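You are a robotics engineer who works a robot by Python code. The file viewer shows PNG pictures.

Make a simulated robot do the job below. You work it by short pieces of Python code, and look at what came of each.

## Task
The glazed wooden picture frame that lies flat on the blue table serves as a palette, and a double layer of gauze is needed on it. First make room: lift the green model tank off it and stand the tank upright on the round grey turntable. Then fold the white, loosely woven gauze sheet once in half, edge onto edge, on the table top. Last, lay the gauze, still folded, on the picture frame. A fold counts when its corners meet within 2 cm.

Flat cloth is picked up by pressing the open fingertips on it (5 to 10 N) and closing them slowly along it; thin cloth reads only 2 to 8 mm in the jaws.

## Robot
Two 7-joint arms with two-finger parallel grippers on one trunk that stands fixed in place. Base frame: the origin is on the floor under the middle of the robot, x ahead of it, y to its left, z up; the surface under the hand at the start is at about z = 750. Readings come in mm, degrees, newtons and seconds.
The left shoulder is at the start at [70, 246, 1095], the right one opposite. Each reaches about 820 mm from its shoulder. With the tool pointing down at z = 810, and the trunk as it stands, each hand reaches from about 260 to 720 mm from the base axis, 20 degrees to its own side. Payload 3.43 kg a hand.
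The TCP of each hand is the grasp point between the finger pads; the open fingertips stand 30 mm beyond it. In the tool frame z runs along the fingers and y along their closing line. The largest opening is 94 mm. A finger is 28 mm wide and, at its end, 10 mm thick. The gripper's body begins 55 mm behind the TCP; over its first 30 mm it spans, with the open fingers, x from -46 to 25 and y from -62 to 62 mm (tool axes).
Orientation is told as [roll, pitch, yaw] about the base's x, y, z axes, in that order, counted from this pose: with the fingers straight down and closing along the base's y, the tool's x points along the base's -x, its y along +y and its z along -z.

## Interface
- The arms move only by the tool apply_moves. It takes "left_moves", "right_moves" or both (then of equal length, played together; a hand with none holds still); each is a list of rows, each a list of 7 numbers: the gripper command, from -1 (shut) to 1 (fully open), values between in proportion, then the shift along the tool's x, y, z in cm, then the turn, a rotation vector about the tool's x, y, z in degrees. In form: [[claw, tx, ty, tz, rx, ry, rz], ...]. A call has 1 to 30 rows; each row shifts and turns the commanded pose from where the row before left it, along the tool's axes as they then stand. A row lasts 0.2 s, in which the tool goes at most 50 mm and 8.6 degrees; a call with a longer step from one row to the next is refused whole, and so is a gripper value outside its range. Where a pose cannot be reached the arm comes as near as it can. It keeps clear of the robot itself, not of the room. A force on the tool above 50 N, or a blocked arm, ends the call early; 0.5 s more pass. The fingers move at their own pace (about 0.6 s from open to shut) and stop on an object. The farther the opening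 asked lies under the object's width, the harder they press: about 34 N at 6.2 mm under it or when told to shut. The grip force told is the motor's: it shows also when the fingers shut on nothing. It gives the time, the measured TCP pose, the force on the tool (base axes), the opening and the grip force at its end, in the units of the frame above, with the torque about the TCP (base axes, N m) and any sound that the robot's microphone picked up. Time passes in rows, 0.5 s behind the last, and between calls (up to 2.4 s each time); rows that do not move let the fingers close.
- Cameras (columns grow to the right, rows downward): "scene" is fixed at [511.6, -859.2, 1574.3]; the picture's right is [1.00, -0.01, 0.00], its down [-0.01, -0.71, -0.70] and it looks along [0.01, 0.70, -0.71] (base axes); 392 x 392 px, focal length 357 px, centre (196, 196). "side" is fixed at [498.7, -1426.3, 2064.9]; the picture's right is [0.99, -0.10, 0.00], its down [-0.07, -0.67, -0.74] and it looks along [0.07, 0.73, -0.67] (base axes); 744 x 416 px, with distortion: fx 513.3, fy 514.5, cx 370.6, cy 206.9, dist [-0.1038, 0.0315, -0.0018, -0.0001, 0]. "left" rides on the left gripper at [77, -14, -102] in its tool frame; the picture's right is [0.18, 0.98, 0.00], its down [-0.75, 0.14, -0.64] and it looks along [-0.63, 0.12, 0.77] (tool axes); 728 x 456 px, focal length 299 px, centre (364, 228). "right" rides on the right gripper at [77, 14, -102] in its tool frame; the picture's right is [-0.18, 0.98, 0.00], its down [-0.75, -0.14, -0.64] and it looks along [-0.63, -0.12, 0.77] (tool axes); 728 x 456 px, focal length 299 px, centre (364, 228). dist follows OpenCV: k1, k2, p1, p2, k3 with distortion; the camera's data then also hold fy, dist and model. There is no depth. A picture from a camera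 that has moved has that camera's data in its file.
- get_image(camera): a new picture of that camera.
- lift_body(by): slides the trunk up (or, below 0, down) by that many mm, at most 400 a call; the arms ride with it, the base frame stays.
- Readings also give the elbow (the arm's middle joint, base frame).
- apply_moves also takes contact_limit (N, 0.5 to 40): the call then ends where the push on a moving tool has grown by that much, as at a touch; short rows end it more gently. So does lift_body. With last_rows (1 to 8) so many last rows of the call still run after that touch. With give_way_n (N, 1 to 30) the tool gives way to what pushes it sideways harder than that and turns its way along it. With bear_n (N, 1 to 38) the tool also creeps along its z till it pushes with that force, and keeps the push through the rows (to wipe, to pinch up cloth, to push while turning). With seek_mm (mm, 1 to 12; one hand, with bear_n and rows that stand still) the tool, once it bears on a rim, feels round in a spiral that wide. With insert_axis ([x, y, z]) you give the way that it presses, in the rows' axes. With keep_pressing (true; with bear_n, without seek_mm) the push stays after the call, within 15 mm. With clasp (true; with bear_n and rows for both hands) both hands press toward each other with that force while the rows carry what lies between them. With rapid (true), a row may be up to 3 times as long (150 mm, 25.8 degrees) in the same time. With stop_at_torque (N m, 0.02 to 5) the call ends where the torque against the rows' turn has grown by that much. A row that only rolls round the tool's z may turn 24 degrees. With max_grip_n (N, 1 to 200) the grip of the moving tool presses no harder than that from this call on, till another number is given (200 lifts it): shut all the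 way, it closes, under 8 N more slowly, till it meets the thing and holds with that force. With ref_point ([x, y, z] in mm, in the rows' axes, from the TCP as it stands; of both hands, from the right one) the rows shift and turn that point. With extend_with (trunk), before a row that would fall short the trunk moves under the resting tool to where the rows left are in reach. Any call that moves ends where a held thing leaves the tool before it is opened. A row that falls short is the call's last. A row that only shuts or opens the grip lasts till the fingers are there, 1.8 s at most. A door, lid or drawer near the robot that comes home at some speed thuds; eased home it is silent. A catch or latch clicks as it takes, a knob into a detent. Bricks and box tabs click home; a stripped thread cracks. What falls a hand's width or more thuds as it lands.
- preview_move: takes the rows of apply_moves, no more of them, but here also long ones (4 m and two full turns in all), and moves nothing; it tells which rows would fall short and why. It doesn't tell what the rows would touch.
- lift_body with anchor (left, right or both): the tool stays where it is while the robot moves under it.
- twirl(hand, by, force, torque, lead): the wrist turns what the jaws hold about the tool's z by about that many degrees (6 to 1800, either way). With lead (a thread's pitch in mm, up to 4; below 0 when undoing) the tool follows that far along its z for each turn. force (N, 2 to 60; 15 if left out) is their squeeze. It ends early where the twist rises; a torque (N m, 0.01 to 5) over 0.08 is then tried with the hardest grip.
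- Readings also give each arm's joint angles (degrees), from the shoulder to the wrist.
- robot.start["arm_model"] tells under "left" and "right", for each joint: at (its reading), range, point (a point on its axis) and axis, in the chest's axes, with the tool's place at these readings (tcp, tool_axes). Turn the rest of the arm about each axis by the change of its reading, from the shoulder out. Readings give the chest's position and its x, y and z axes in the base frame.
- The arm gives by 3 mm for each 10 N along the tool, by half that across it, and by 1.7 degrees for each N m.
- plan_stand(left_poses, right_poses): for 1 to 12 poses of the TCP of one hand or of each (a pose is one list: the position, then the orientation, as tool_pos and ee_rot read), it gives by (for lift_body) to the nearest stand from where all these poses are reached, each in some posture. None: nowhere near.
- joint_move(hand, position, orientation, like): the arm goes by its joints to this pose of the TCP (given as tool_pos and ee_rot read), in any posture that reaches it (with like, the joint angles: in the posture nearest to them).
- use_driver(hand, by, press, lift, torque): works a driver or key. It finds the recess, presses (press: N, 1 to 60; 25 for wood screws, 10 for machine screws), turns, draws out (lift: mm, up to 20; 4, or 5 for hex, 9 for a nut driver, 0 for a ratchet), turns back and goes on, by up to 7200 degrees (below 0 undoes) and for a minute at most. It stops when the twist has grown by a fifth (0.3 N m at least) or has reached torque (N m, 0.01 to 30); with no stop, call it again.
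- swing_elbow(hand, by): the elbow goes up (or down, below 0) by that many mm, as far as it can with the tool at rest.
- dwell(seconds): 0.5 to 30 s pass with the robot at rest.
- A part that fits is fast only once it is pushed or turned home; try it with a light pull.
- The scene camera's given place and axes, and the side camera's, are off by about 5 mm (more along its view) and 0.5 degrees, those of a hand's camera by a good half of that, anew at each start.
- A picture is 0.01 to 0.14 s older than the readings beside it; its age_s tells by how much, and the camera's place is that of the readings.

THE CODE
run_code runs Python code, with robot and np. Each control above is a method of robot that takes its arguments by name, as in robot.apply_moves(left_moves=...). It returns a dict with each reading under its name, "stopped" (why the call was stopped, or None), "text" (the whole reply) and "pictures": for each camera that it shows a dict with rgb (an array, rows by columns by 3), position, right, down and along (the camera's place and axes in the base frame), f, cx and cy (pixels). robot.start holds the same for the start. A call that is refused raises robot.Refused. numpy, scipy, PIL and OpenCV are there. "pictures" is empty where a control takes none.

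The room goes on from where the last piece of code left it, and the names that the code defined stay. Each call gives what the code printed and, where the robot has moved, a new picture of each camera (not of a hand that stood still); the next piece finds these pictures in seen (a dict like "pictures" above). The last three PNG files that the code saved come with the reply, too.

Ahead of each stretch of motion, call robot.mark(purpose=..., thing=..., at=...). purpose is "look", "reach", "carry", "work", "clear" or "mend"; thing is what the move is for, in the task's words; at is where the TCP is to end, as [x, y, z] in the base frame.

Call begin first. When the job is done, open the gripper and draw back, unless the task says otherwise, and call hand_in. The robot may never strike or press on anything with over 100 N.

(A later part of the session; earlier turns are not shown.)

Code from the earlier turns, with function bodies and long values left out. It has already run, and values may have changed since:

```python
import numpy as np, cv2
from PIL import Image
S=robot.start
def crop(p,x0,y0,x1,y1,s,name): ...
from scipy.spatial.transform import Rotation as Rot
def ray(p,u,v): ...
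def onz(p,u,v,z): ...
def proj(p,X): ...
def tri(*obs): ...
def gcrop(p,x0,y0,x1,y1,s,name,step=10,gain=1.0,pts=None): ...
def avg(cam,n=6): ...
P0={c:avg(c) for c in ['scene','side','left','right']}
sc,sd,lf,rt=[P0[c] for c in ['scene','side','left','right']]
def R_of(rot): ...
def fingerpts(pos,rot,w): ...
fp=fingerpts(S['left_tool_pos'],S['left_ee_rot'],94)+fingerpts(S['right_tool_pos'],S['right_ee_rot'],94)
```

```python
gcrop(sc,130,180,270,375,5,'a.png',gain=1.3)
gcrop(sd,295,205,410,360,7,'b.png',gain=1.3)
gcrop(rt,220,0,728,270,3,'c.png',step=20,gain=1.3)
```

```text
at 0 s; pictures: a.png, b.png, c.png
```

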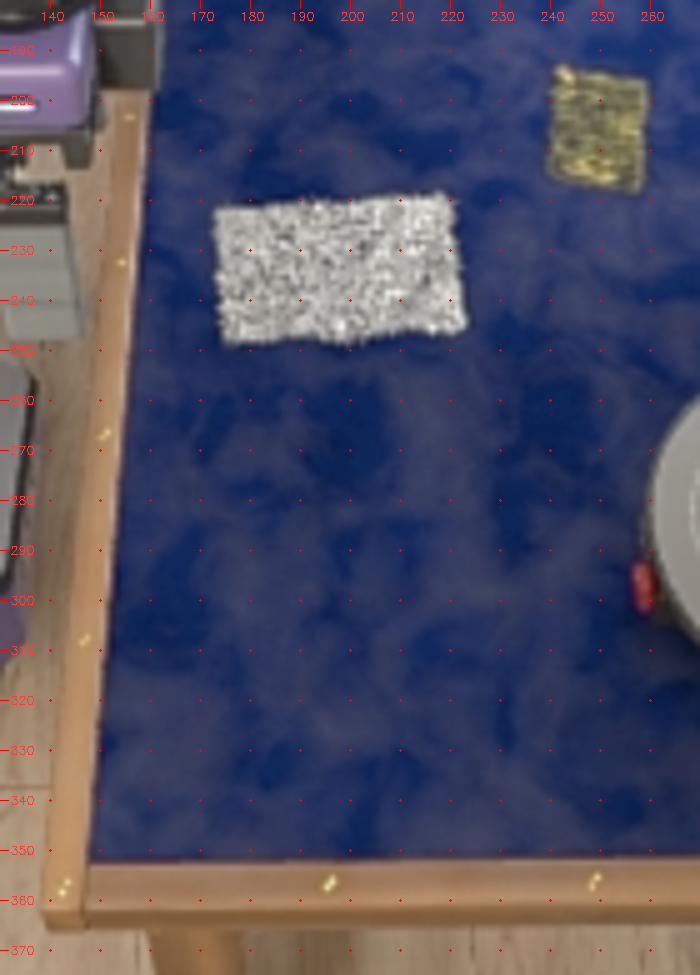

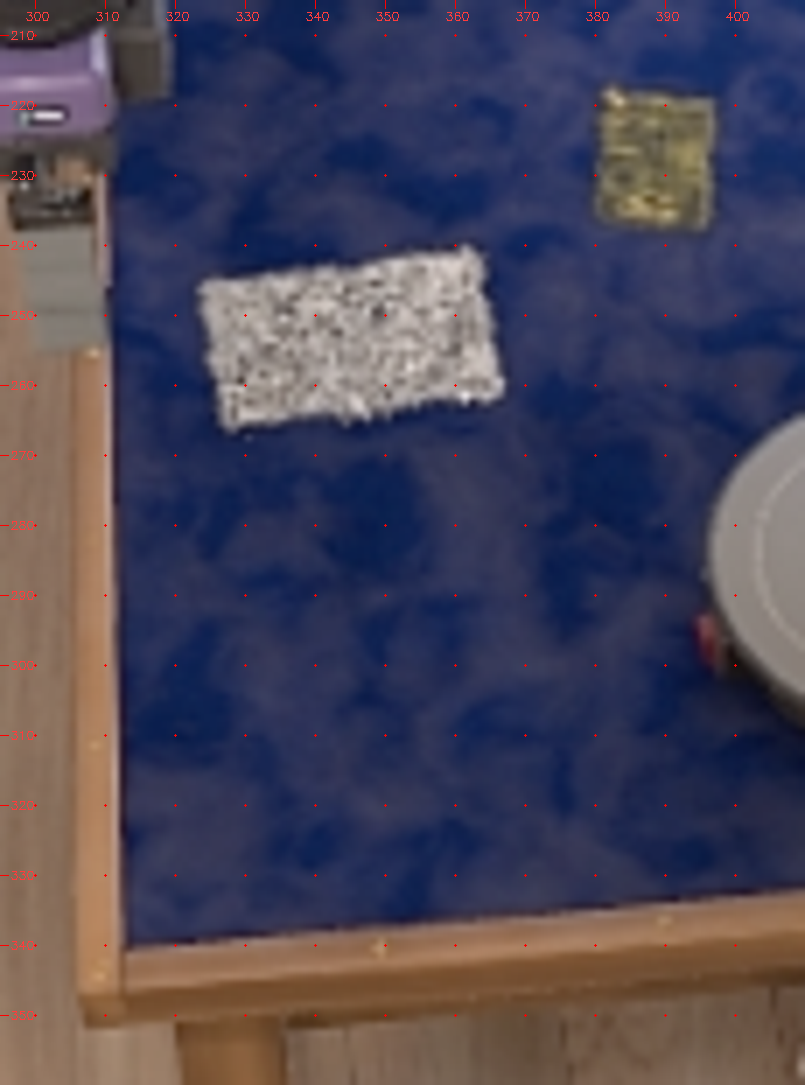

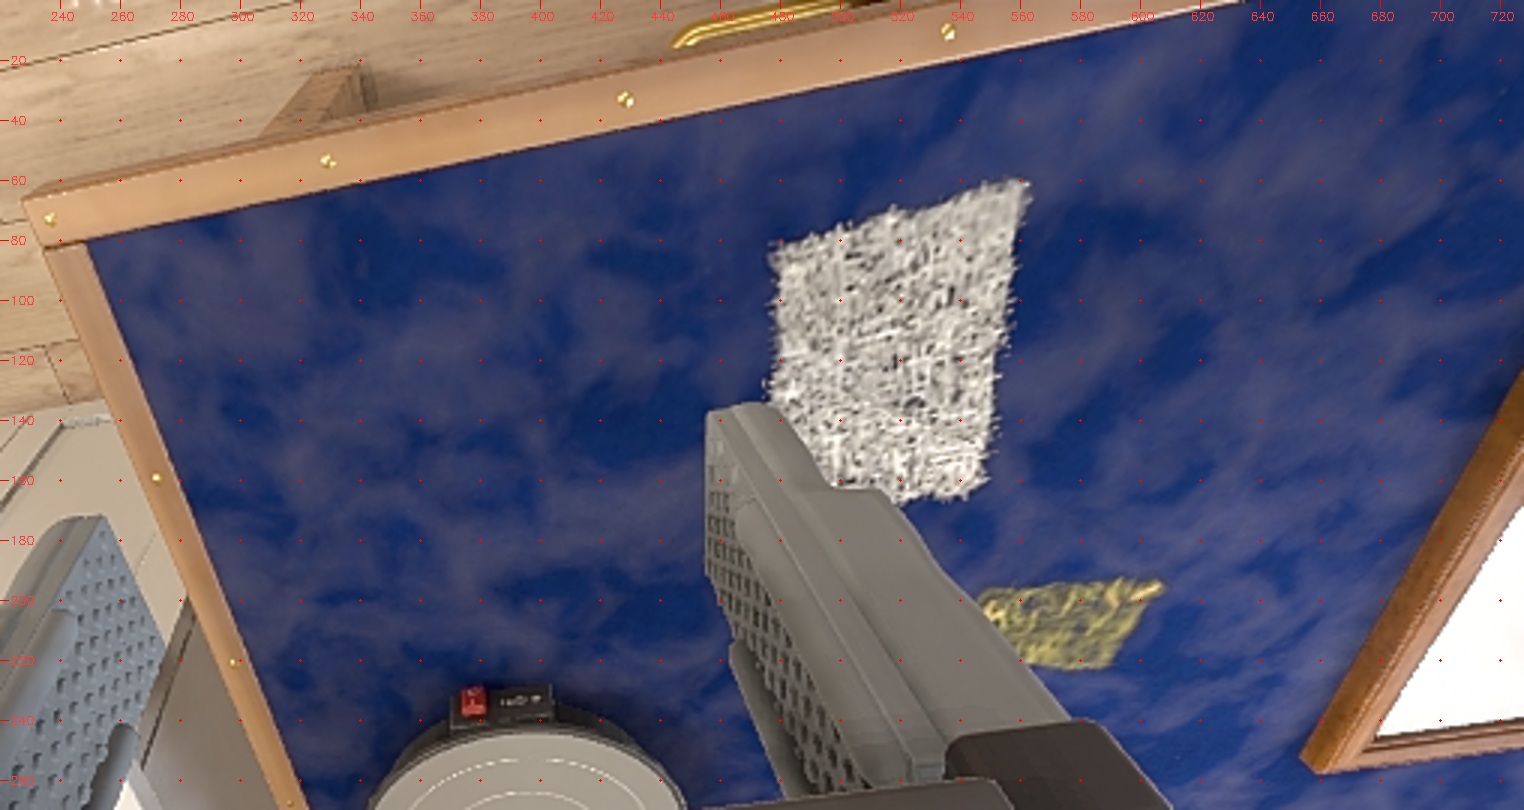

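```python
from scipy.optimize import least_squares
L={ # name: (obs, group for z)
'n0':({'scene':(142.9,357.5),'side':(309,344),'right':(236.7,72.7)},'nail'),
'n1':({'scene':(146.9,308),'side':(308.7,311.5),'right':(329,53.7)},'nail'),
'n2':({'scene':(150.8,266.7),'right':(428.3,33.2)},'nail'),
'n3':({'scene':(154.3,232.4),'side':(308.2,255.3),'right':(536.3,11)},'nail'),
'n4':({'scene':(196,356.6),'side':(349.3,340),'right':(272.2,159.3)},'nail'),
'n5':({'scene':(249,356),'side':(390,336.3),'right':(298,220.7)},'nail'),
'tc':({'scene':(147.8,352.6),'side':(312.8,340.5),'right':(249,80.3)},'nail'),
'p1':({'scene':(193.4,162),'side':(337.3,192.3),'left':(348.25,3.25)},'paper'),
'p2':({'scene':(191.7,127.8),'side':(333.9,161.2),'left':(539.25,42.5)},'paper'),
'p3':({'scene':(275.4,160),'side':(411,186.7),'left':(325.5,224.5),'right':(678.3,245.3)},'paper'),
'p4':({'scene':(266,126.2),'side':(402.5,156),'left':(448.3,240)},'paper'),
'ym':({'scene':(227.4,150),'side':(367.5,179.7),'left':(386,133.5)},'paper'),
'g1':({'scene':(173,222),'side':(323.3,245.3),'right':(561,60)},'table'),
'g2':({'scene':(175,248.3),'side':(327,266),'right':(478,81.5)},'table'),
'g3':({'scene':(220.3,219),'side':(363.3,240.7),'right':(547,162),'left':(101,33)},'table'),
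'y1':({'scene':(241.3,192.7),'side':(381,217.3),'right':(608,195),'left':(219.5,123)},'table'),
'y2':({'scene':(259.5,196),'side':(397.3,219),'right':(589,222),'left':(215,158)},'table'),
'y3':({'scene':(239.6,216),'side':(380,236.5),'left':(132,98)},'table'),
'y4':({'scene':(258.3,218.6),'side':(396.3,237.7),'left':(136,138)},'table'),
'c1':({'scene':(176.3,104.7),'side':(317,138.3),'left':(728,4)},None),
'c2':({'scene':(184.3,118.4),'side':(325.8,151.5),'left':(621.5,22.5)},'table'),
'c3':({'scene':(218.3,110.8),'side':(357.7,142.5),'left':(581,152.5)},'table'),
'sw':({'scene':(258.5,297.5),'side':(396,296),'right':(377.7,233.7)},None),
'hatch':({'scene':(243.3,123.4),'side':(380.6,155.2),'left':(427,210)},None),
'dh':({'scene':(228.7,128.5),'side':(367.8,160.5),'left':(437,163.5)},None),
'r1':({'scene':(261.5,137),'side':(397.6,166.7),'left':(381,227.5)},None),
'r2':({'scene':(262.8,125.5),'side':(398.5,156),'left':(425.5,240.5)},None),
'e1':({'scene':(257.8,133.7),'side':(393.8,163.6),'left':(394.5,224.5)},None),
'e2':({'scene':(258,127.5),'side':(394,157.7),'left':(419,232.3)},None),
}
del L['c1']
cams=['scene','side','left','right']
def adj(p,d):
    q=dict(p); R=Rot.from_rotvec(np.radians(d[3:6])).as_matrix()
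    q['position']=p['position']+d[:3]
    for k in ('right','down','along'): q[k]=R@p[k]
    return q
names=list(L)
X0=np.array([tri(*[(P0[c],*uv) for c,uv in L[n][0].items()])[0] for n in names])
# finger tip centre, outer edge (nearest finger)
known=[('scene',np.array(S['right_tool_pos'])+[0,-54,-30],(139,247.8)),('side',np.array(S['right_tool_pos'])+[0,-54,-30],(304.7,254.8)),
       ('scene',np.array(S['left_tool_pos'])+[0,-54,-30],(212,105.7)),('side',np.array(S['left_tool_pos'])+[0,-54,-30],(349.8,145.4))]
def res(v):
    D=v[:24].reshape(4,6); zs=dict(zip(['nail','paper','table'],v[24:27])); X=v[27:].reshape(-1,3)
    C={c:adj(P0[c],D[i]) for i,c in enumerate(cams)}; r=[]
    for i,c in enumerate(cams):
        s=1 if i<2 else 0.6
        r+=list(D[i,:3]/(4*s))+list(D[i,3:]/(0.4*s))
    for n,x in zip(names,X):
        for c,uv in L[n][0].items():
            sg=0.5 if c in('scene','side') else 0.8
            if n[0] in 'gy' and n!='ym': sg*=2
            r+=list((proj(C[c],x)-uv)/sg)
        if L[n][1]: r.append((x[2]-zs[L[n][1]])/1.0)
    for c,x,uv in known: r+=list((proj(C[c],x)-uv)/0.8)
    r.append((zs['table']-751)/4)
    return np.array(r)
sol=least_squares(res,np.r_[np.zeros(24),755,765,751,X0.ravel()],loss='soft_l1')
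D=sol.x[:24].reshape(4,6); print(D.round(2),sol.x[24:27], np.abs(sol.fun).max(), sol.fun.std())
for n,x in zip(names,sol.x[27:].reshape(-1,3)): print(n,x.round(1))
DD=dict(zip(cams,D))
C={c:adj(P0[c],DD[c]) for c in cams}
```

```text
[[  2.02 -10.4    2.78  -0.17  -0.16  -0.09]
 [  1.06   1.28  -1.95   0.13   0.13   0.02]
 [  1.38  -0.08  -0.28   0.03  -0.15  -0.  ]
 [  2.73   4.    -2.01  -0.05   0.06   0.23]] [751.30158418 764.07333688 755.02089301] 2.5987546289452648 0.4464107150281162
n0 [ 399.7 -569.6  751.1]
n1 [ 400.  -451.2  751.2]
n2 [ 400.7 -332.7  751.5]
n3 [ 401.5 -214.   751.2]
n4 [ 519.2 -569.2  751.6]
n5 [ 639.2 -569.   751.4]
tc [ 410.6 -558.6  751. ]
p1 [519.6  89.  764.3]
p2 [515.4 294.4 764. ]
p3 [808.3  96.3 764.4]
p4 [805.2 302.3 763.8]
ym [643.3 156.5 764. ]
g1 [ 456.1 -177.6  755.1]
g2 [ 463.7 -274.1  755. ]
g3 [ 595.  -168.2  755.3]
y1 [673.6 -56.4 755. ]
y2 [729.6 -70.  754.7]
y3 [ 659.  -155.7  755.2]
y4 [ 713.8 -166.8  755.1]
c2 [483.6 374.6 755. ]
c3 [624.6 428.1 755. ]
sw [ 676.1 -435.4  771.1]
hatch [701.9 218.9 835.2]
dh [649.3 217.8 813. ]
r1 [765.  175.6 805.4]
r2 [779.3 247.6 804. ]
e1 [753.  192.3 808.8]
e2 [759.1 230.  810. ]
at 0 s; pictures: none, as the robot has not moved
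```

```python
sc,sd,lf,rt=[C[c] for c in cams]
print('front fender -y tip',tri((sc,218.3,133.5),(sd,357.8,165.3),(lf,443,123)))
print('glacis top -y',[onz(lf,420.5,157,z).round(1) for z in (808,813,818)])
print('glacis top +y',[onz(lf,476,168,z).round(1) for z in (808,813,818)])
print('glacis bottom -y',[onz(lf,427,135,z).round(1) for z in (790,795,800)])
print('glacis bottom +y',[onz(lf,481,154.5,z).round(1) for z in (790,795,800)])
print('rear low -y',[onz(lf,378.5,225.3,z).round(1) for z in (790,795,800)])
print('gun root',tri((sc,236.2,119.5),(sd,374,151.5),(lf,455,184.5)))
for z in (820,825,830,835,840,850): print('gun tip',z,onz(sc,233.2,113.3,z).round(1),onz(sd,370.8,145.5,z).round(1), proj(lf,onz(sc,233.2,113.3,z)).round(1))
for u,v in [(224,141.8),(230.3,142.3),(236.8,143),(241.6,143.6),(247,144),(253,144.7)]: print('wheel',onz(sc,u,v,764).round(1))
for z in (780,790,800,810):
    print('tt',z,onz(sc,300.7,286,z).round(1),onz(sd,427.8,284.6,z).round(1),onz(rt,397,244.3,z).round(1),onz(sc,260.6,284,z).round(1),onz(sc,342.3,293,z).round(1))
print('lamp',tri((sc,150+743/4,90+128/4),(sd,300+715/5,120+185/5)))
print('lamp top',tri((sc,150+848/4,90+40/4),(sd,300+778/5,120+115/5)))
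# top-down views
def ortho(p,x0,x1,y0,y1,z,s=3,gain=1.4):
    xs=np.arange(x0,x1,1/s); ys=np.arange(y1,y0,-1/s); Xg,Yg=np.meshgrid(xs,ys)
    Pn=np.stack([Xg,Yg,np.full_like(Xg,z)],-1).reshape(-1,3)
    uv=proj(p,Pn).astype(np.float32)
    im=cv2.remap(np.asarray(p['rgb']).astype(np.uint8),uv[0].reshape(Xg.shape)-.5,uv[1].reshape(Xg.shape)-.5,cv2.INTER_CUBIC)
    im=(255*(im/255.)**(1/gain)).astype(np.uint8)
    st=20
    for x in range(int(x0//st+1)*st,int(x1),st):
        cv2.putText(im,str(x),(int((x-x0)*s)-12,12),0,0.4,(255,60,60),1)
        for y in range(int(y0//st+1)*st,int(y1),st): cv2.circle(im,(int((x-x0)*s),int((y1-y)*s)),1,(255,0,0),-1)
    for y in range(int(y0//st+1)*st,int(y1),st): cv2.putText(im,str(y),(0,int((y1-y)*s)+4),0,0.4,(255,60,60),1)
    return im
Image.fromarray(ortho(lf,570,830,140,320,810,4)).save('a.png')
Image.fromarray(ortho(sc,570,830,140,340,810,4)).save('b.png')
```

```text
front fender -y tip (array([609.6, 214.7, 793.6]), [2.2, 0.8, 2.0])
glacis top -y [array([646.8, 197.2, 808. ]), array([644.5, 195.8, 813. ]), array([642.2, 194.3, 818. ])]
glacis top +y [array([648.4, 268.6, 808. ]), array([646.1, 266.1, 813. ]), array([643.8, 263.5, 818. ])]
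glacis bottom -y [array([626. , 201.5, 790. ]), array([624.1, 200. , 795. ]), array([622.2, 198.6, 800. ])]
glacis bottom +y [array([637.8, 276.1, 790. ]), array([635.8, 273.5, 795. ]), array([633.7, 271. , 800. ])]
rear low -y [array([773.8, 174.4, 790. ]), array([769.8, 173.4, 795. ]), array([765.8, 172.3, 800. ])]
gun root (array([674.5, 247.9, 829.1]), [4.2, 5.5, 9.7])
gun tip 820 [672.8 307.6 820. ] [671.5 309.5 820. ] [499.6 194.7]
gun tip 825 [671.7 299.9 825. ] [670.9 302.6 825. ] [495.6 195.2]
gun tip 830 [670.7 292.1 830. ] [670.2 295.6 830. ] [491.5 195.9]
gun tip 835 [669.6 284.3 835. ] [669.5 288.6 835. ] [487.2 196.5]
gun tip 840 [668.6 276.5 840. ] [668.8 281.6 840. ] [482.8 197.1]
gun tip 850 [666.5 261.  850. ] [667.4 267.7 850. ] [473.7 198.5]
wheel [633.8 203.4 764. ]
wheel [657.1 200.1 764. ]
wheel [681.  195.6 764. ]
wheel [698.4 191.8 764. ]
wheel [718.2 189.2 764. ]
wheel [740.  184.8 764. ]
tt 780 [ 783.8 -410.8  780. ] [ 782.4 -407.1  780. ] [ 699.  -404.9  780. ] [ 684.1 -404.1  780. ] [ 882.4 -431.2  780. ]
tt 790 [ 780.5 -416.5  790. ] [ 780.2 -415.   790. ] [ 689.6 -404.7  790. ] [ 682.  -409.9  790. ] [ 877.8 -436.7  790. ]
tt 800 [ 777.1 -422.3  800. ] [ 778.  -422.9  800. ] [ 680.2 -404.5  800. ] [ 679.9 -415.7  800. ] [ 873.1 -442.2  800. ]
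tt 810 [ 773.7 -428.1  810. ] [ 775.8 -430.9  810. ] [ 670.7 -404.3  810. ] [ 677.7 -421.6  810. ] [ 868.5 -447.7  810. ]
lamp (array([ 851.6, -165. , 1099.4]), [0.4, 0.4])
lamp top (array([ 874.3, -202.7, 1178.6]), [0.6, 0.6])
at 0 s; pictures: a.png, b.png
```

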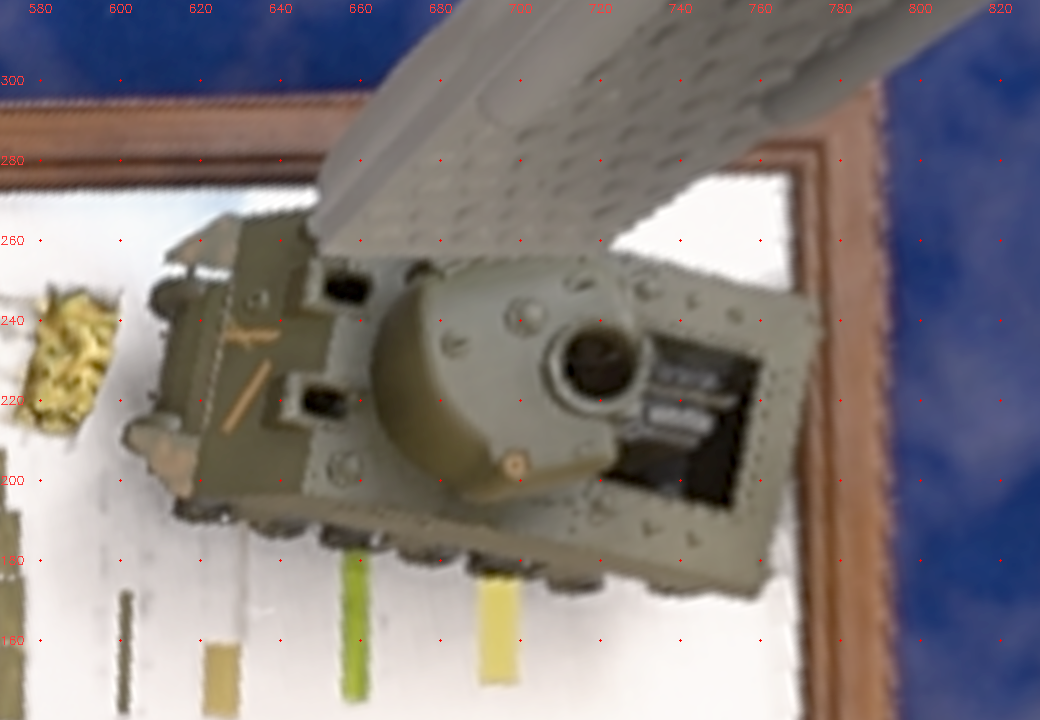

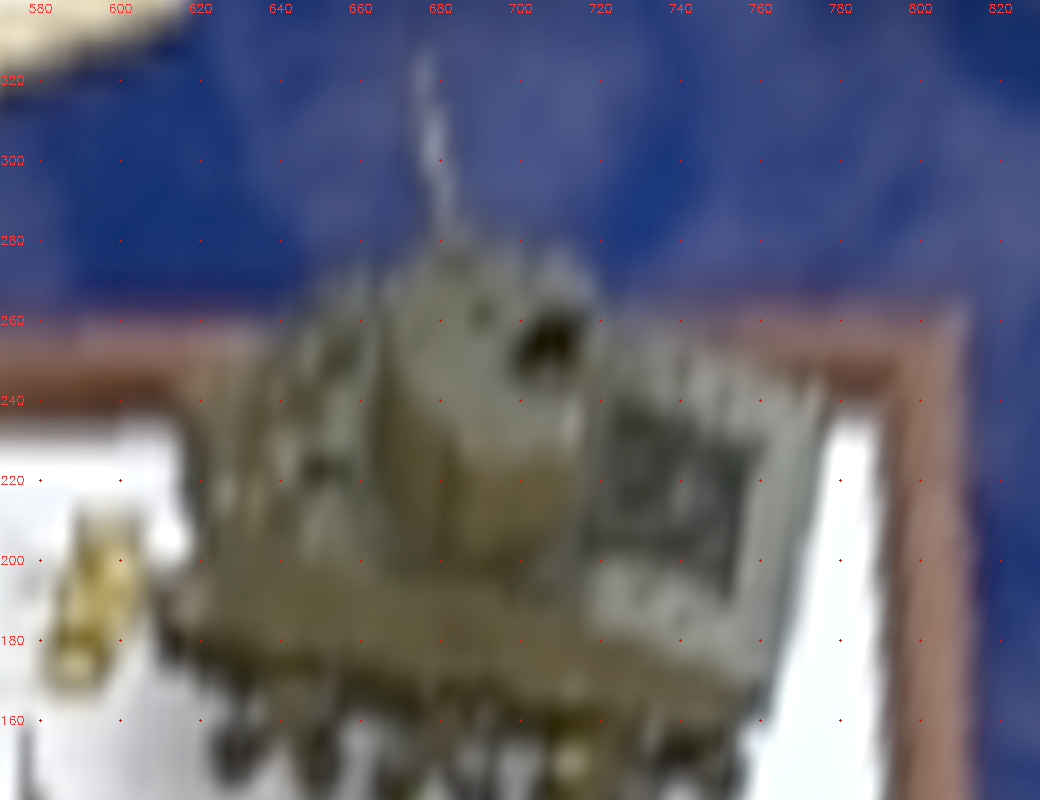

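```python
from scipy.interpolate import CubicSpline, PchipInterpolator
B=np.diag([-1.,1,-1])
def Rt(yaw,tilt=0,roll=0):
    # tilt>0: fingers lean forward along the azimuth yaw
    return (Rot.from_euler('z',yaw,degrees=True)*Rot.from_euler('y',-tilt,degrees=True)*Rot.from_euler('x',roll,degrees=True)).as_matrix()@B
def rpy(R): return Rot.from_matrix(R@B).as_euler('xyz',degrees=True)
last=dict(S)
def pose(h): return np.array(last[h+'_tool_pos'],float),R_of(last[h+'_ee_rot'])
def gv(w): return float(np.clip(w/47.-1,-1,1))
def to_rows(p,R,seq):
    rows=[]
    for q,Q,g in seq:
        rows.append([float(g)]+list(map(float,R.T@(q-p)/10))+list(map(float,Rot.from_matrix(R.T@Q).as_rotvec(degrees=True)))); p,R=q,Q
    return rows
def path(p,R,g0,wps,vmax=40,wmax=7,n=None,ease=(1,1)):
    # wps: (pos,R,grip); smooth curve through them with eased ends
    Ps=np.array([p]+[np.array(w[0],float) for w in wps]); Rs=[R]+[w[1] for w in wps]; G=np.array([g0]+[w[2] for w in wps])
    rv=np.array([Rot.from_matrix(Q@R.T).as_rotvec(degrees=True) for Q in Rs])
    d=[max(np.linalg.norm(Ps[i+1]-Ps[i])/vmax,np.linalg.norm(Rot.from_matrix(Rs[i+1]@Rs[i].T).as_rotvec(degrees=True))/wmax,0.05) for i in range(len(wps))]
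    t=np.r_[0,np.cumsum(d)]
    f=PchipInterpolator(t,np.c_[Ps,rv,G])
    tt=np.linspace(0,t[-1],600); V=f(tt); Q=Rot.from_rotvec(V[:,3:6],degrees=True)
    ds=np.maximum(np.linalg.norm(np.diff(V[:,:3],axis=0),axis=1)/vmax,np.degrees((Q[1:]*Q[:-1].inv()).magnitude())/wmax)+1e-6
    s=np.r_[0,np.cumsum(ds)]
    if n is None: n=int(np.ceil(s[-1]+1.0*ease[0]+1.0*ease[1]))
    w=np.ones(n)
    for i,a in enumerate((0.3,0.7)):
        if ease[0] and i<n: w[i]=min(w[i],a)
        if ease[1] and i<n: w[n-1-i]=min(w[n-1-i],a)
    ss=np.cumsum(w)/w.sum()*s[-1]; V=f(np.interp(ss,s,tt))
    return [(v[:3],Rot.from_rotvec(v[3:6],degrees=True).as_matrix()@R,float(np.clip(v[6],-1,1))) for v in V]
grip={'left':1.0,'right':1.0}
def rows_for(h,wps,**k):
    p,R=pose(h); return to_rows(p,R,path(p,R,grip[h],wps,**k))
def show(r,hs=('left','right')):
    print('stopped:',r['stopped'],'clock',r.get('clock'),'chest',r.get('chest position'))
    for h in hs:
        if h+'_tool_pos' in r: print(h,*[np.round(r[h+'_'+k],2) for k in ('tool_pos','ee_rot','ft_force','ft_torque','width','finger_force','joint angles','elbow') if h+'_'+k in r])
def do(left=None,right=None,**k):
    a={}
    if left is not None: a['left_moves']=left
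    if right is not None: a['right_moves']=right
    r=robot.apply_moves(**a,**k); last.update({x:y for x,y in r.items() if x!='pictures'})
    if left is not None: grip['left']=left[-1][0]
    if right is not None: grip['right']=right[-1][0]
    show(r,[h for h,m in (('left',left),('right',right)) if m is not None]); return r
def P6(p,R): return list(map(float,p))+list(map(float,rpy(R)))
def ps(**k):
    try:
        r=robot.plan_stand(**k); print(r['text'] if isinstance(r,dict) else r)
    except Exception as e: print('ERR',e)
print('L tank'); 
for t in (0,8,12,20): ps(left_poses=[P6([701,224,808],Rt(-10.5,t))])
print('R tank')
for t in (30,60,80): ps(right_poses=[P6([701,224,808],Rt(-10.5,t))])
print('L tt'); ps(left_poses=[P6([740,-390,845],Rt(-43,75))])
print('R tt')
for t in (25,35,40,45): ps(right_poses=[P6([772,-420,845],Rt(-14,t))])
Rg=Rt(-10.5,12); pg=np.array([701,224,808.])
rows=rows_for('left',[(pg-85*Rg[:,2],Rg,1),(pg,Rg,1)])
print(len(rows)); print(robot.preview_move(left_moves=rows)['text'])
```

```text
L tank
by: None
by: None
by: -100.0
by: -100.0
R tank
by: None
by: None
by: None
L tt
by: None
R tt
by: None
by: None
by: None
by: -100.0
10
every row is in reach
at 0 s; pictures: scene, side
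```

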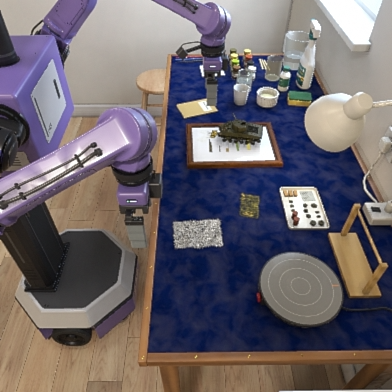

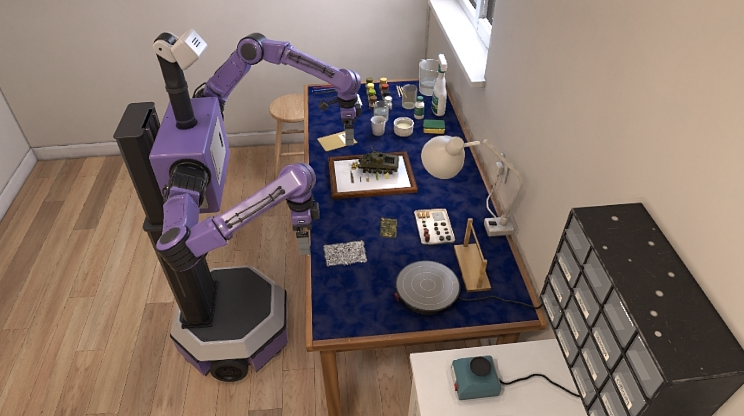

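```python
Rg=Rt(-10.5,12); pg=np.array([701,224,808.])
robot.mark(purpose='reach',thing='green model tank',at=list(map(float,pg)))
r=do(left=rows_for('left',[(pg-85*Rg[:,2],Rg,1)]))
def hand(h,p):
    # apply the mount correction found at the start
    R0=R_of(S[h+'_ee_rot']); R=pose(h)[1]; M=R@R0.T
    return adj(p,np.r_[M@DD[h][:3],M@DD[h][3:]])
l1=hand('left',avg('left',3))
Image.fromarray(ortho(l1,590,800,150,330,810,5)).save('a.png')
```

```text
stopped: None clock 2.1 chest [1.1, -0.7, 1096.0]
left [683.7 227.3 894.5] [  0.3 -11.9 -10.3] [ 0.6  0.1 -0.2] [0.03 0.01 0.  ] 94.1 0.1 [118.4   7.7  15.5  57.9  -3.5 -59.8  15.8] [ 338.2  278.4 1206. ]
at 2 s; pictures: scene, left, side, a.png
```

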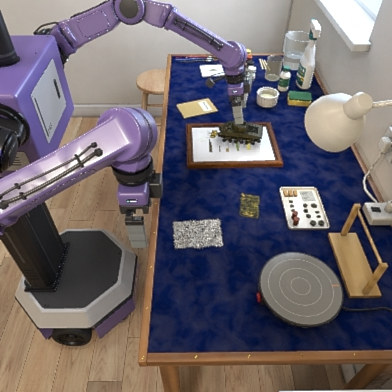

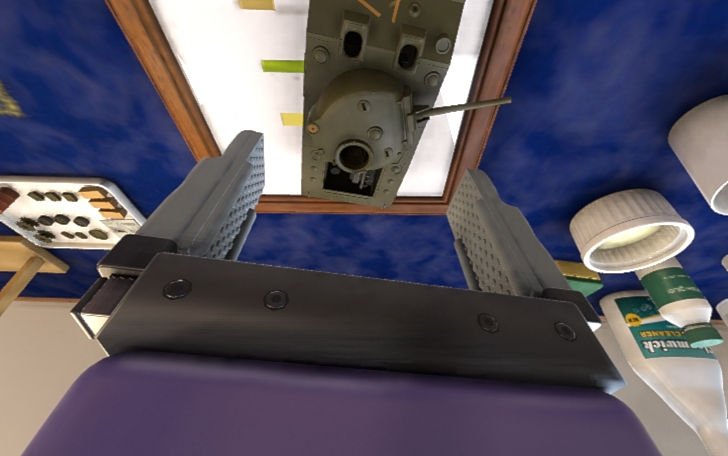

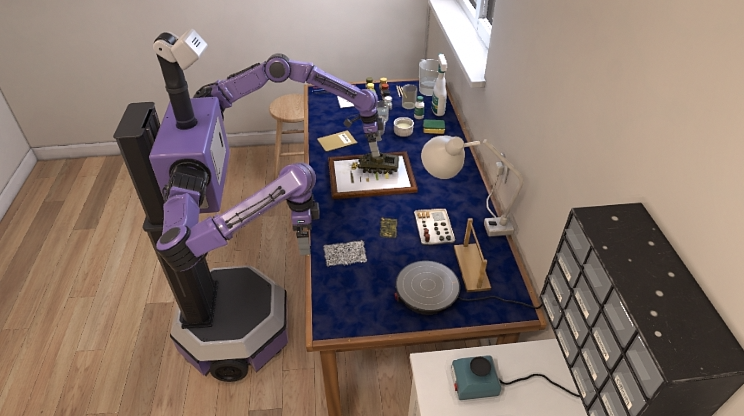

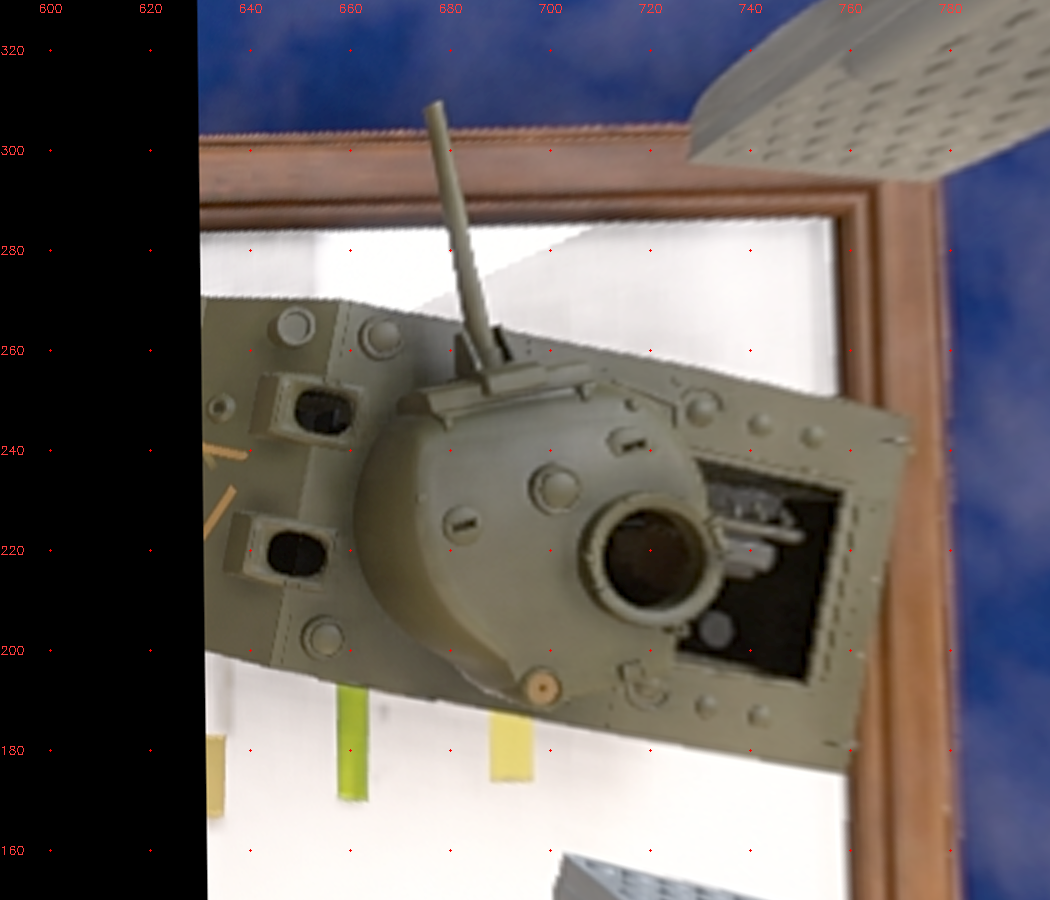

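```python
Rg=Rt(-11,12); pg=np.array([703,223.5,808.])
robot.mark(purpose='reach',thing='green model tank',at=list(map(float,pg)))
r=do(left=rows_for('left',[(pg,Rg,1)],vmax=22))
print(r['text'])
```

```text
stopped: None clock 3.9 chest [1.1, -0.8, 1096.0]
left [703.2 224.8 805.5] [ -0.2 -12.  -11.1] [ 0.  -0.5 -0.5] [-0.01 -0.03 -0.02] 94.1 0.1 [102.1   5.5  16.5  42.6  -3.2 -57.8  11.6] [ 360.7  265.5 1130.3]
clock: 3.9
left_tool_pos: [703.2, 224.8, 805.5]
left_ee_rot: [-0.2, -12.0, -11.1]
left_ft_force: [0.0, -0.5, -0.5]
left_ft_torque: [-0.01, -0.03, -0.02]
left_width: 94.1
left_finger_force: 0.1
left_joint angles: [102.1, 5.5, 16.5, 42.6, -3.2, -57.8, 11.6]
left_elbow: [360.7, 265.5, 1130.3]
right_tool_pos: [415.4, -416.3, 1060.0]
right_ee_rot: [0.0, 0.0, 0.0]
right_ft_force: [0.5, 0.2, 0.3]
right_ft_torque: [-0.02, 0.03, 0.01]
right_width: 93.9
right_finger_force: 0.0
right_joint angles: [157.8, 80.6, 43.1, 108.5, 54.8, 135.2, 155.4]
right_elbow: [117.0, -527.3, 1150.4]
left joints allow a turn about the tool's z of: [200.0, -170.0]
trunk travel left (down, up): [-675.0, 165.0]
chest position: [1.1, -0.8, 1096.0]
chest axes: [[1.0, 0.0, -0.0002], [0.0, 1.0, 0.0001], [0.0002, -0.0001, 1.0]]
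at 4 s; pictures: scene, left, side
```

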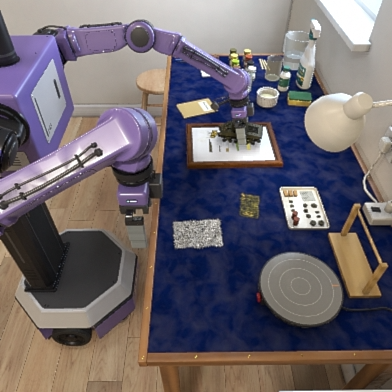

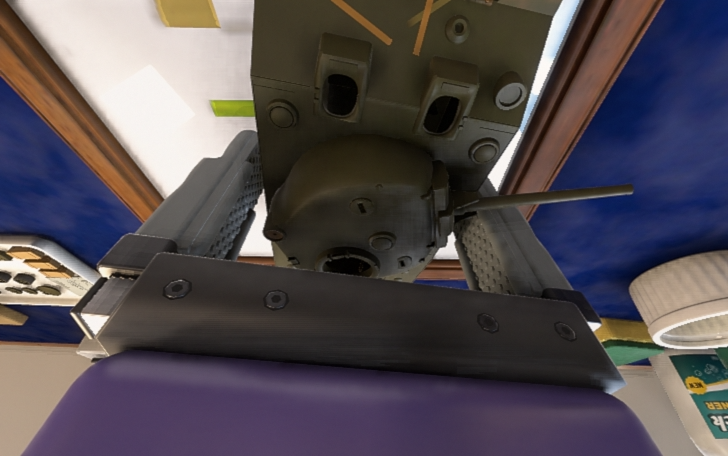

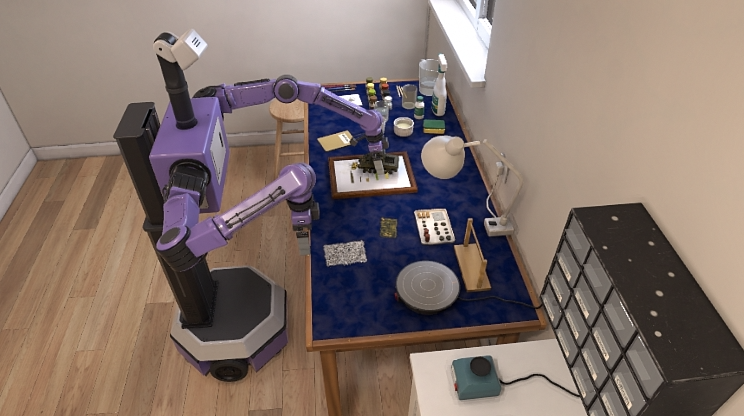

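```python
r=do(left=[[-1,0,0,0,0,0,0]],max_grip_n=14)
F0=robot.dwell(seconds=0.5) if False else None
```

```text
stopped: None clock 5.1 chest [0.9, -1.0, 1096.0]
left [703.7 224.8 805.3] [ -0.2 -12.  -11.2] [ 0.  -0.4  0.4] [0.04 0.09 0.03] 78.8 13.1 [101.9   5.4  16.5  42.3  -3.2 -57.9  11.5] [ 361.6  264.  1127.8]
at 5 s; pictures: scene, left, side
```

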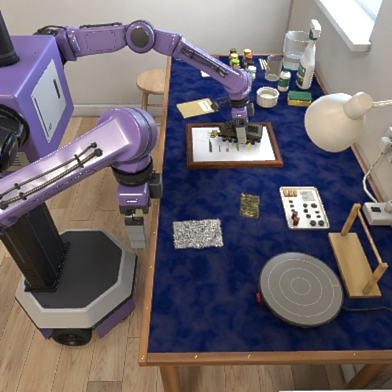

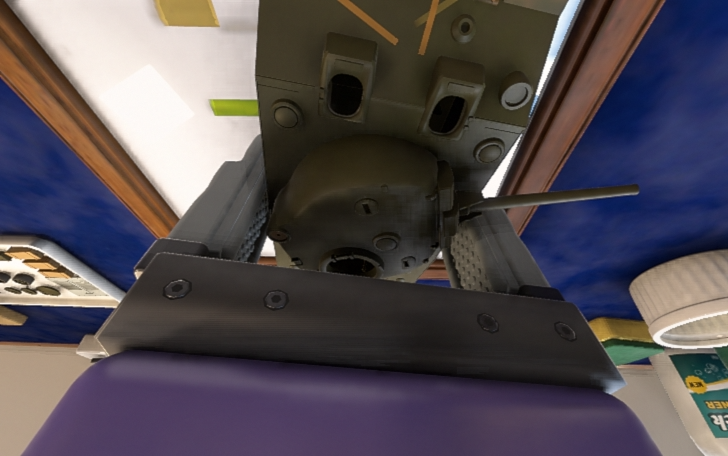

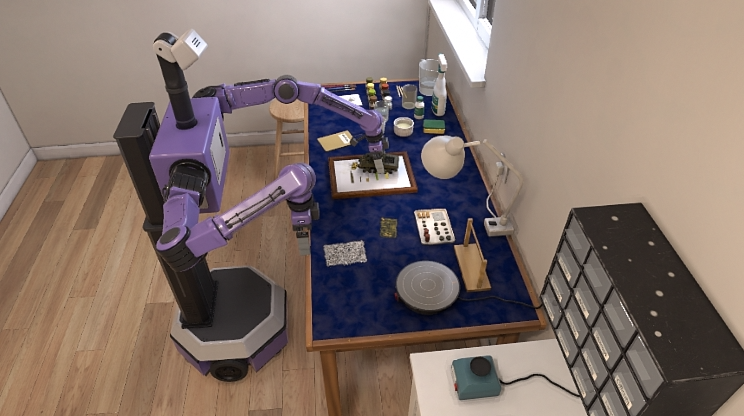

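```python
Rm=Rt(-115,12); pm=np.array([540,-55,792.3])
p,R=pose('left')
wpsL=[(p+[-4,0,45],R,-1),([650,150,885],Rt(-35,12),-1),([560,-15,865],Rt(-98,12),-1),(pm+[0,0,28],Rm,-1),(pm+[0,0,8],Rm,-1)]
rowsL=rows_for('left',wpsL,vmax=35,wmax=7); print(len(rowsL),np.abs(np.array(rowsL)).max(0))
print(robot.preview_move(left_moves=rowsL)['text'])
Rr=Rt(65,43); pr=np.array([538,-60,794.])
Rtt=Rt(-14,43); ptt=np.array([763,-419,843.])
p,R=pose('right')
seq=[([470,-230,940],Rt(45,30),1),(pr-90*Rr[:,2],Rr,1),(pr,Rr,1),(pr+[0,0,60],Rr,1),([640,-250,900],Rt(25,43),1),(ptt+[0,0,40],Rtt,1),(ptt,Rtt,1),(ptt-100*Rtt[:,2],Rtt,1)]
seq=[(np.array(a,float),b,c) for a,b,c in seq]
print(robot.preview_move(right_moves=to_rows(p,R,seq))['text'])
```

```text
20 [1.         1.53250488 2.41691023 2.80588544 1.37974088 0.01201357
 6.49684453]
every row is in reach
right hand would fall short: row 6, 7, 8 (row 6: joint 5, 7 at its end (1 is at the shoulder); short by 51.0 mm and 11.0 degrees; another posture of the arm reaches the last pose; with extend_with the robot looks for a place from which the rows are in reach)
at 5 s; pictures: scene, side
```

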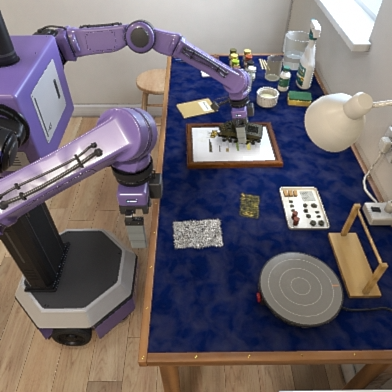

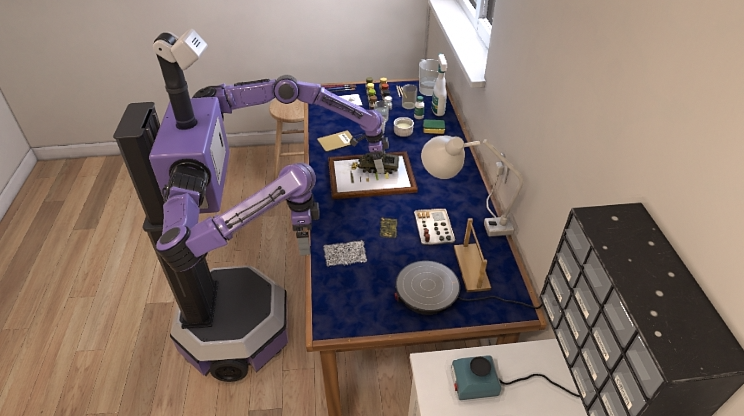

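```python
AM=S['arm_model']
def fk(h,q,chest=np.array([0.9,-0.9,1096.]),allp=False):
    m=AM[h]; R=np.eye(3); t=np.zeros(3); pts=[]
    for a0,a,pt,ax in zip(m['at'],q,m['point'],m['axis']):
        pt=np.array(pt);ax=np.array(ax)/np.linalg.norm(ax); pts.append(R@pt+t+chest)
        Q=Rot.from_rotvec(ax*np.radians(a-a0)).as_matrix()
        t=t+R@(pt-Q@pt); R=R@Q
    p=R@np.array(m['tcp'])+t+chest; T=R@np.array(m['tool_axes']).T
    return (p,T,np.array(pts)) if allp else (p,T)
print(fk('left',last['left_joint angles'])[0],rpy(fk('left',last['left_joint angles'])[1]))
def ik(h,p,R,q0,w=0.02,mid=0.0):
    rg=np.array(AM[h]['range']); q0=np.clip(np.array(q0,float),rg[:,0]+.1,rg[:,1]-.1); c=rg.mean(1)
    def f(q):
        a,T=fk(h,q); return np.r_[a-p,3*Rot.from_matrix(T@R.T).as_rotvec(degrees=True),w*(q-q0),mid*(q-c)]
    s=least_squares(f,q0,bounds=(rg[:,0],rg[:,1])); return s.x,np.linalg.norm(s.fun[:6])
q=np.array(last['right_joint angles'])
for a,b,c in seq:
    q,e=ik('right',a,b,q); print(a.round(),q.round(),round(e,1),fk('right',q,allp=True)[2][3].round())
print('other')
q=np.array([140,30,-20,80,0,-60,0.])
for a,b,c in seq:
    q,e=ik('right',a,b,q); print(a.round(),q.round(),round(e,1),fk('right',q,allp=True)[2][3].round())
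print('start pose, other wrist')
p,R=pose('right')
for q0 in ([157.8,80.6,43.1,108.5,-60,-135,0],[157.8,80.6,43.1,108.5,100,-135,-100],[160,30,20,108.5,0,-100,0]):
    q,e=ik('right',p,R,q0); print(q.round(),e)
```

```text
[704.26815491 224.01448389 807.47820503] [ -0.09588834 -12.06355035 -11.24991954]
[ 470. -230.  940.] [130.  75.  49. 127.  78.  62. 166.] 0.0 [ 156. -522. 1142.]
[ 512. -116.  860.] [101.  56.  61. 112.  95.  32. 151.] 0.0 [ 254. -472. 1118.]
[538. -60. 794.] [ 92.  41.  61. 100.  92.  23. 159.] 0.0 [ 307. -417. 1089.]
[538. -60. 854.] [ 99.  44.  63. 104.  93.  30. 159.] 0.0 [ 298. -428. 1117.]
[ 640. -250.  900.] [133.  32.  17.  97. 136.   6. 172.] 0.0 [ 273. -393. 1246.]
[ 763. -419.  883.] [109.  19.   5.  47. 164.  24. 172.] 13.3 [ 339. -340. 1158.]
[ 763. -419.  843.] [103.  20.   8.  43. 164.  21. 172.] 13.7 [ 344. -341. 1128.]
[ 697. -403.  916.] [129.  23.   1.  76. 164.  15. 172.] 25.3 [ 296. -359. 1242.]
other
[ 470. -230.  940.] [163.  36.   4. 127. -25. -23. -25.] 0.0 [ 168. -415. 1313.]
[ 512. -116.  860.] [124.  42.  33. 112. -30. -14. -47.] 0.0 [ 273. -428. 1201.]
[538. -60. 794.] [108.  30.  39. 100. -31.  -8. -48.] 0.0 [ 326. -375. 1154.]
[538. -60. 854.] [118.  31.  38. 104. -28. -12. -43.] 0.0 [ 309. -379. 1198.]
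[ 640. -250.  900.] [134.  29.  14.  97. -16.  -5. -28.] 0.0 [ 275. -383. 1252.]
[ 763. -419.  883.] [111.  14.  -3.  51.  -2. -19.   9.] 0.0 [ 343. -320. 1169.]
[ 763. -419.  843.] [105.  15.  -1.  48.  -2. -16.   8.] 0.0 [ 349. -320. 1140.]
[ 697. -403.  916.] [130.  11.  -8.  80.  -4.  -7.   7.] 0.0 [ 308. -308. 1254.]
start pose, other wrist
[ 170.   78.   29.  109.  -26. -129.   71.] 0.016169109550905513
[  98.   74.  108.  129.   -8. -164. -172.] 216.56521727402802
[ 170.   78.   29.  109.  -26. -129.   71.] 0.033724545956634364
at 5 s; pictures: none, as the robot has not moved
```

```python
robot.mark(purpose='carry',thing='green model tank',at=list(map(float,pm)))
r=do(left=rowsL)
```

```text
stopped: stopped in row 11 (left hand): the held thing left the tool; the commanded pose is now the measured one clock 7.5 chest [0.1, 0.0, 1095.1]
left [624.3 104.3 884.3] [  0.7 -12.4 -51.1] [0.1 0.4 0.4] [-0.02  0.02 -0.02] 55.1 0.0 [121.9   6.4  28.1  72.4 -12.3 -54.4 -10.9] [ 328.2  266.7 1225.7]
at 8 s; pictures: scene, left, side
```

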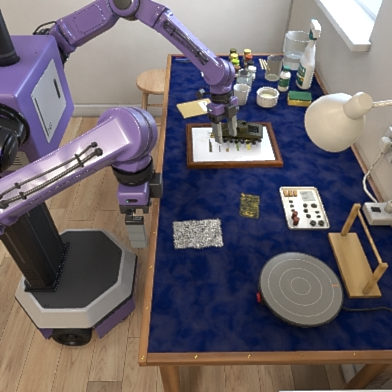

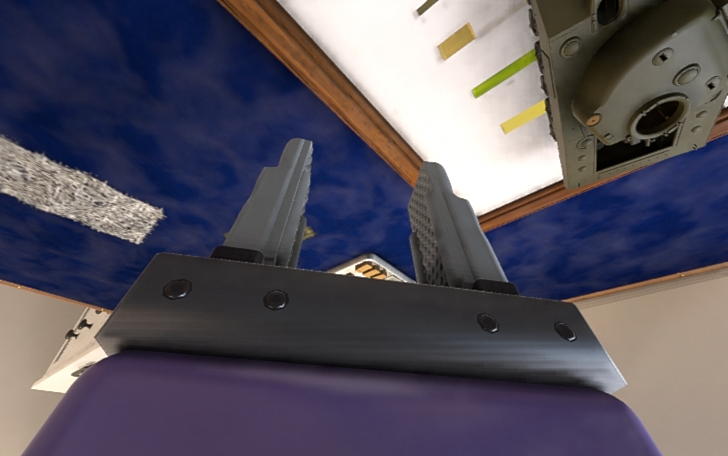

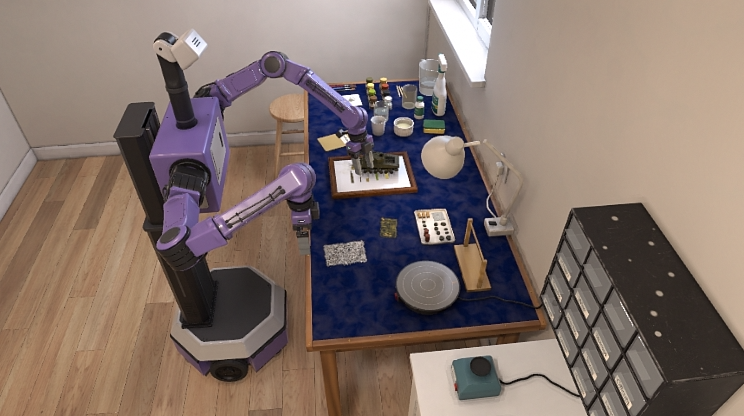

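```python
print(r['text'])
l2=hand('left',avg('left',3)); s2=adj(avg('scene',4),DD['scene'])
Image.fromarray(np.vstack([ortho(l2,590,800,150,330,810,4),ortho(l1,590,800,150,330,810,4)])).save('a.png')
gcrop(s2,180,105,290,175,10,'b.png',gain=1.5)
gcrop(l2,480,0,728,220,4,'c.png',gain=1.6,step=20)
```

```text
clock: 7.5
left_tool_pos: [624.3, 104.3, 884.3]
left_ee_rot: [0.7, -12.4, -51.1]
left_ft_force: [0.1, 0.4, 0.4]
left_ft_torque: [-0.02, 0.02, -0.02]
left_width: 55.1
left_finger_force: 0.0
left_joint angles: [121.9, 6.4, 28.1, 72.4, -12.3, -54.4, -10.9]
left_elbow: [328.2, 266.7, 1225.7]
right_tool_pos: [415.5, -415.7, 1060.2]
right_ee_rot: [0.0, 0.0, 0.0]
right_ft_force: [0.3, 0.5, -0.2]
right_ft_torque: [0.0, -0.01, -0.02]
right_width: 93.9
right_finger_force: 0.0
right_joint angles: [157.8, 80.6, 43.1, 108.5, 54.8, 135.2, 155.4]
right_elbow: [117.0, -527.3, 1150.4]
left joints allow a turn about the tool's z of: [190.0, -200.0]
trunk travel left (down, up): [-675.0, 165.0]
chest position: [0.1, 0.0, 1095.1]
chest axes: [[1.0, 0.0, -0.0003], [0.0, 1.0, -0.0005], [0.0003, 0.0005, 1.0]]
stopped in row 11 (left hand): the held thing left the tool; the commanded pose is now the measured one
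at 10 s; pictures: a.png, b.png, c.png
```

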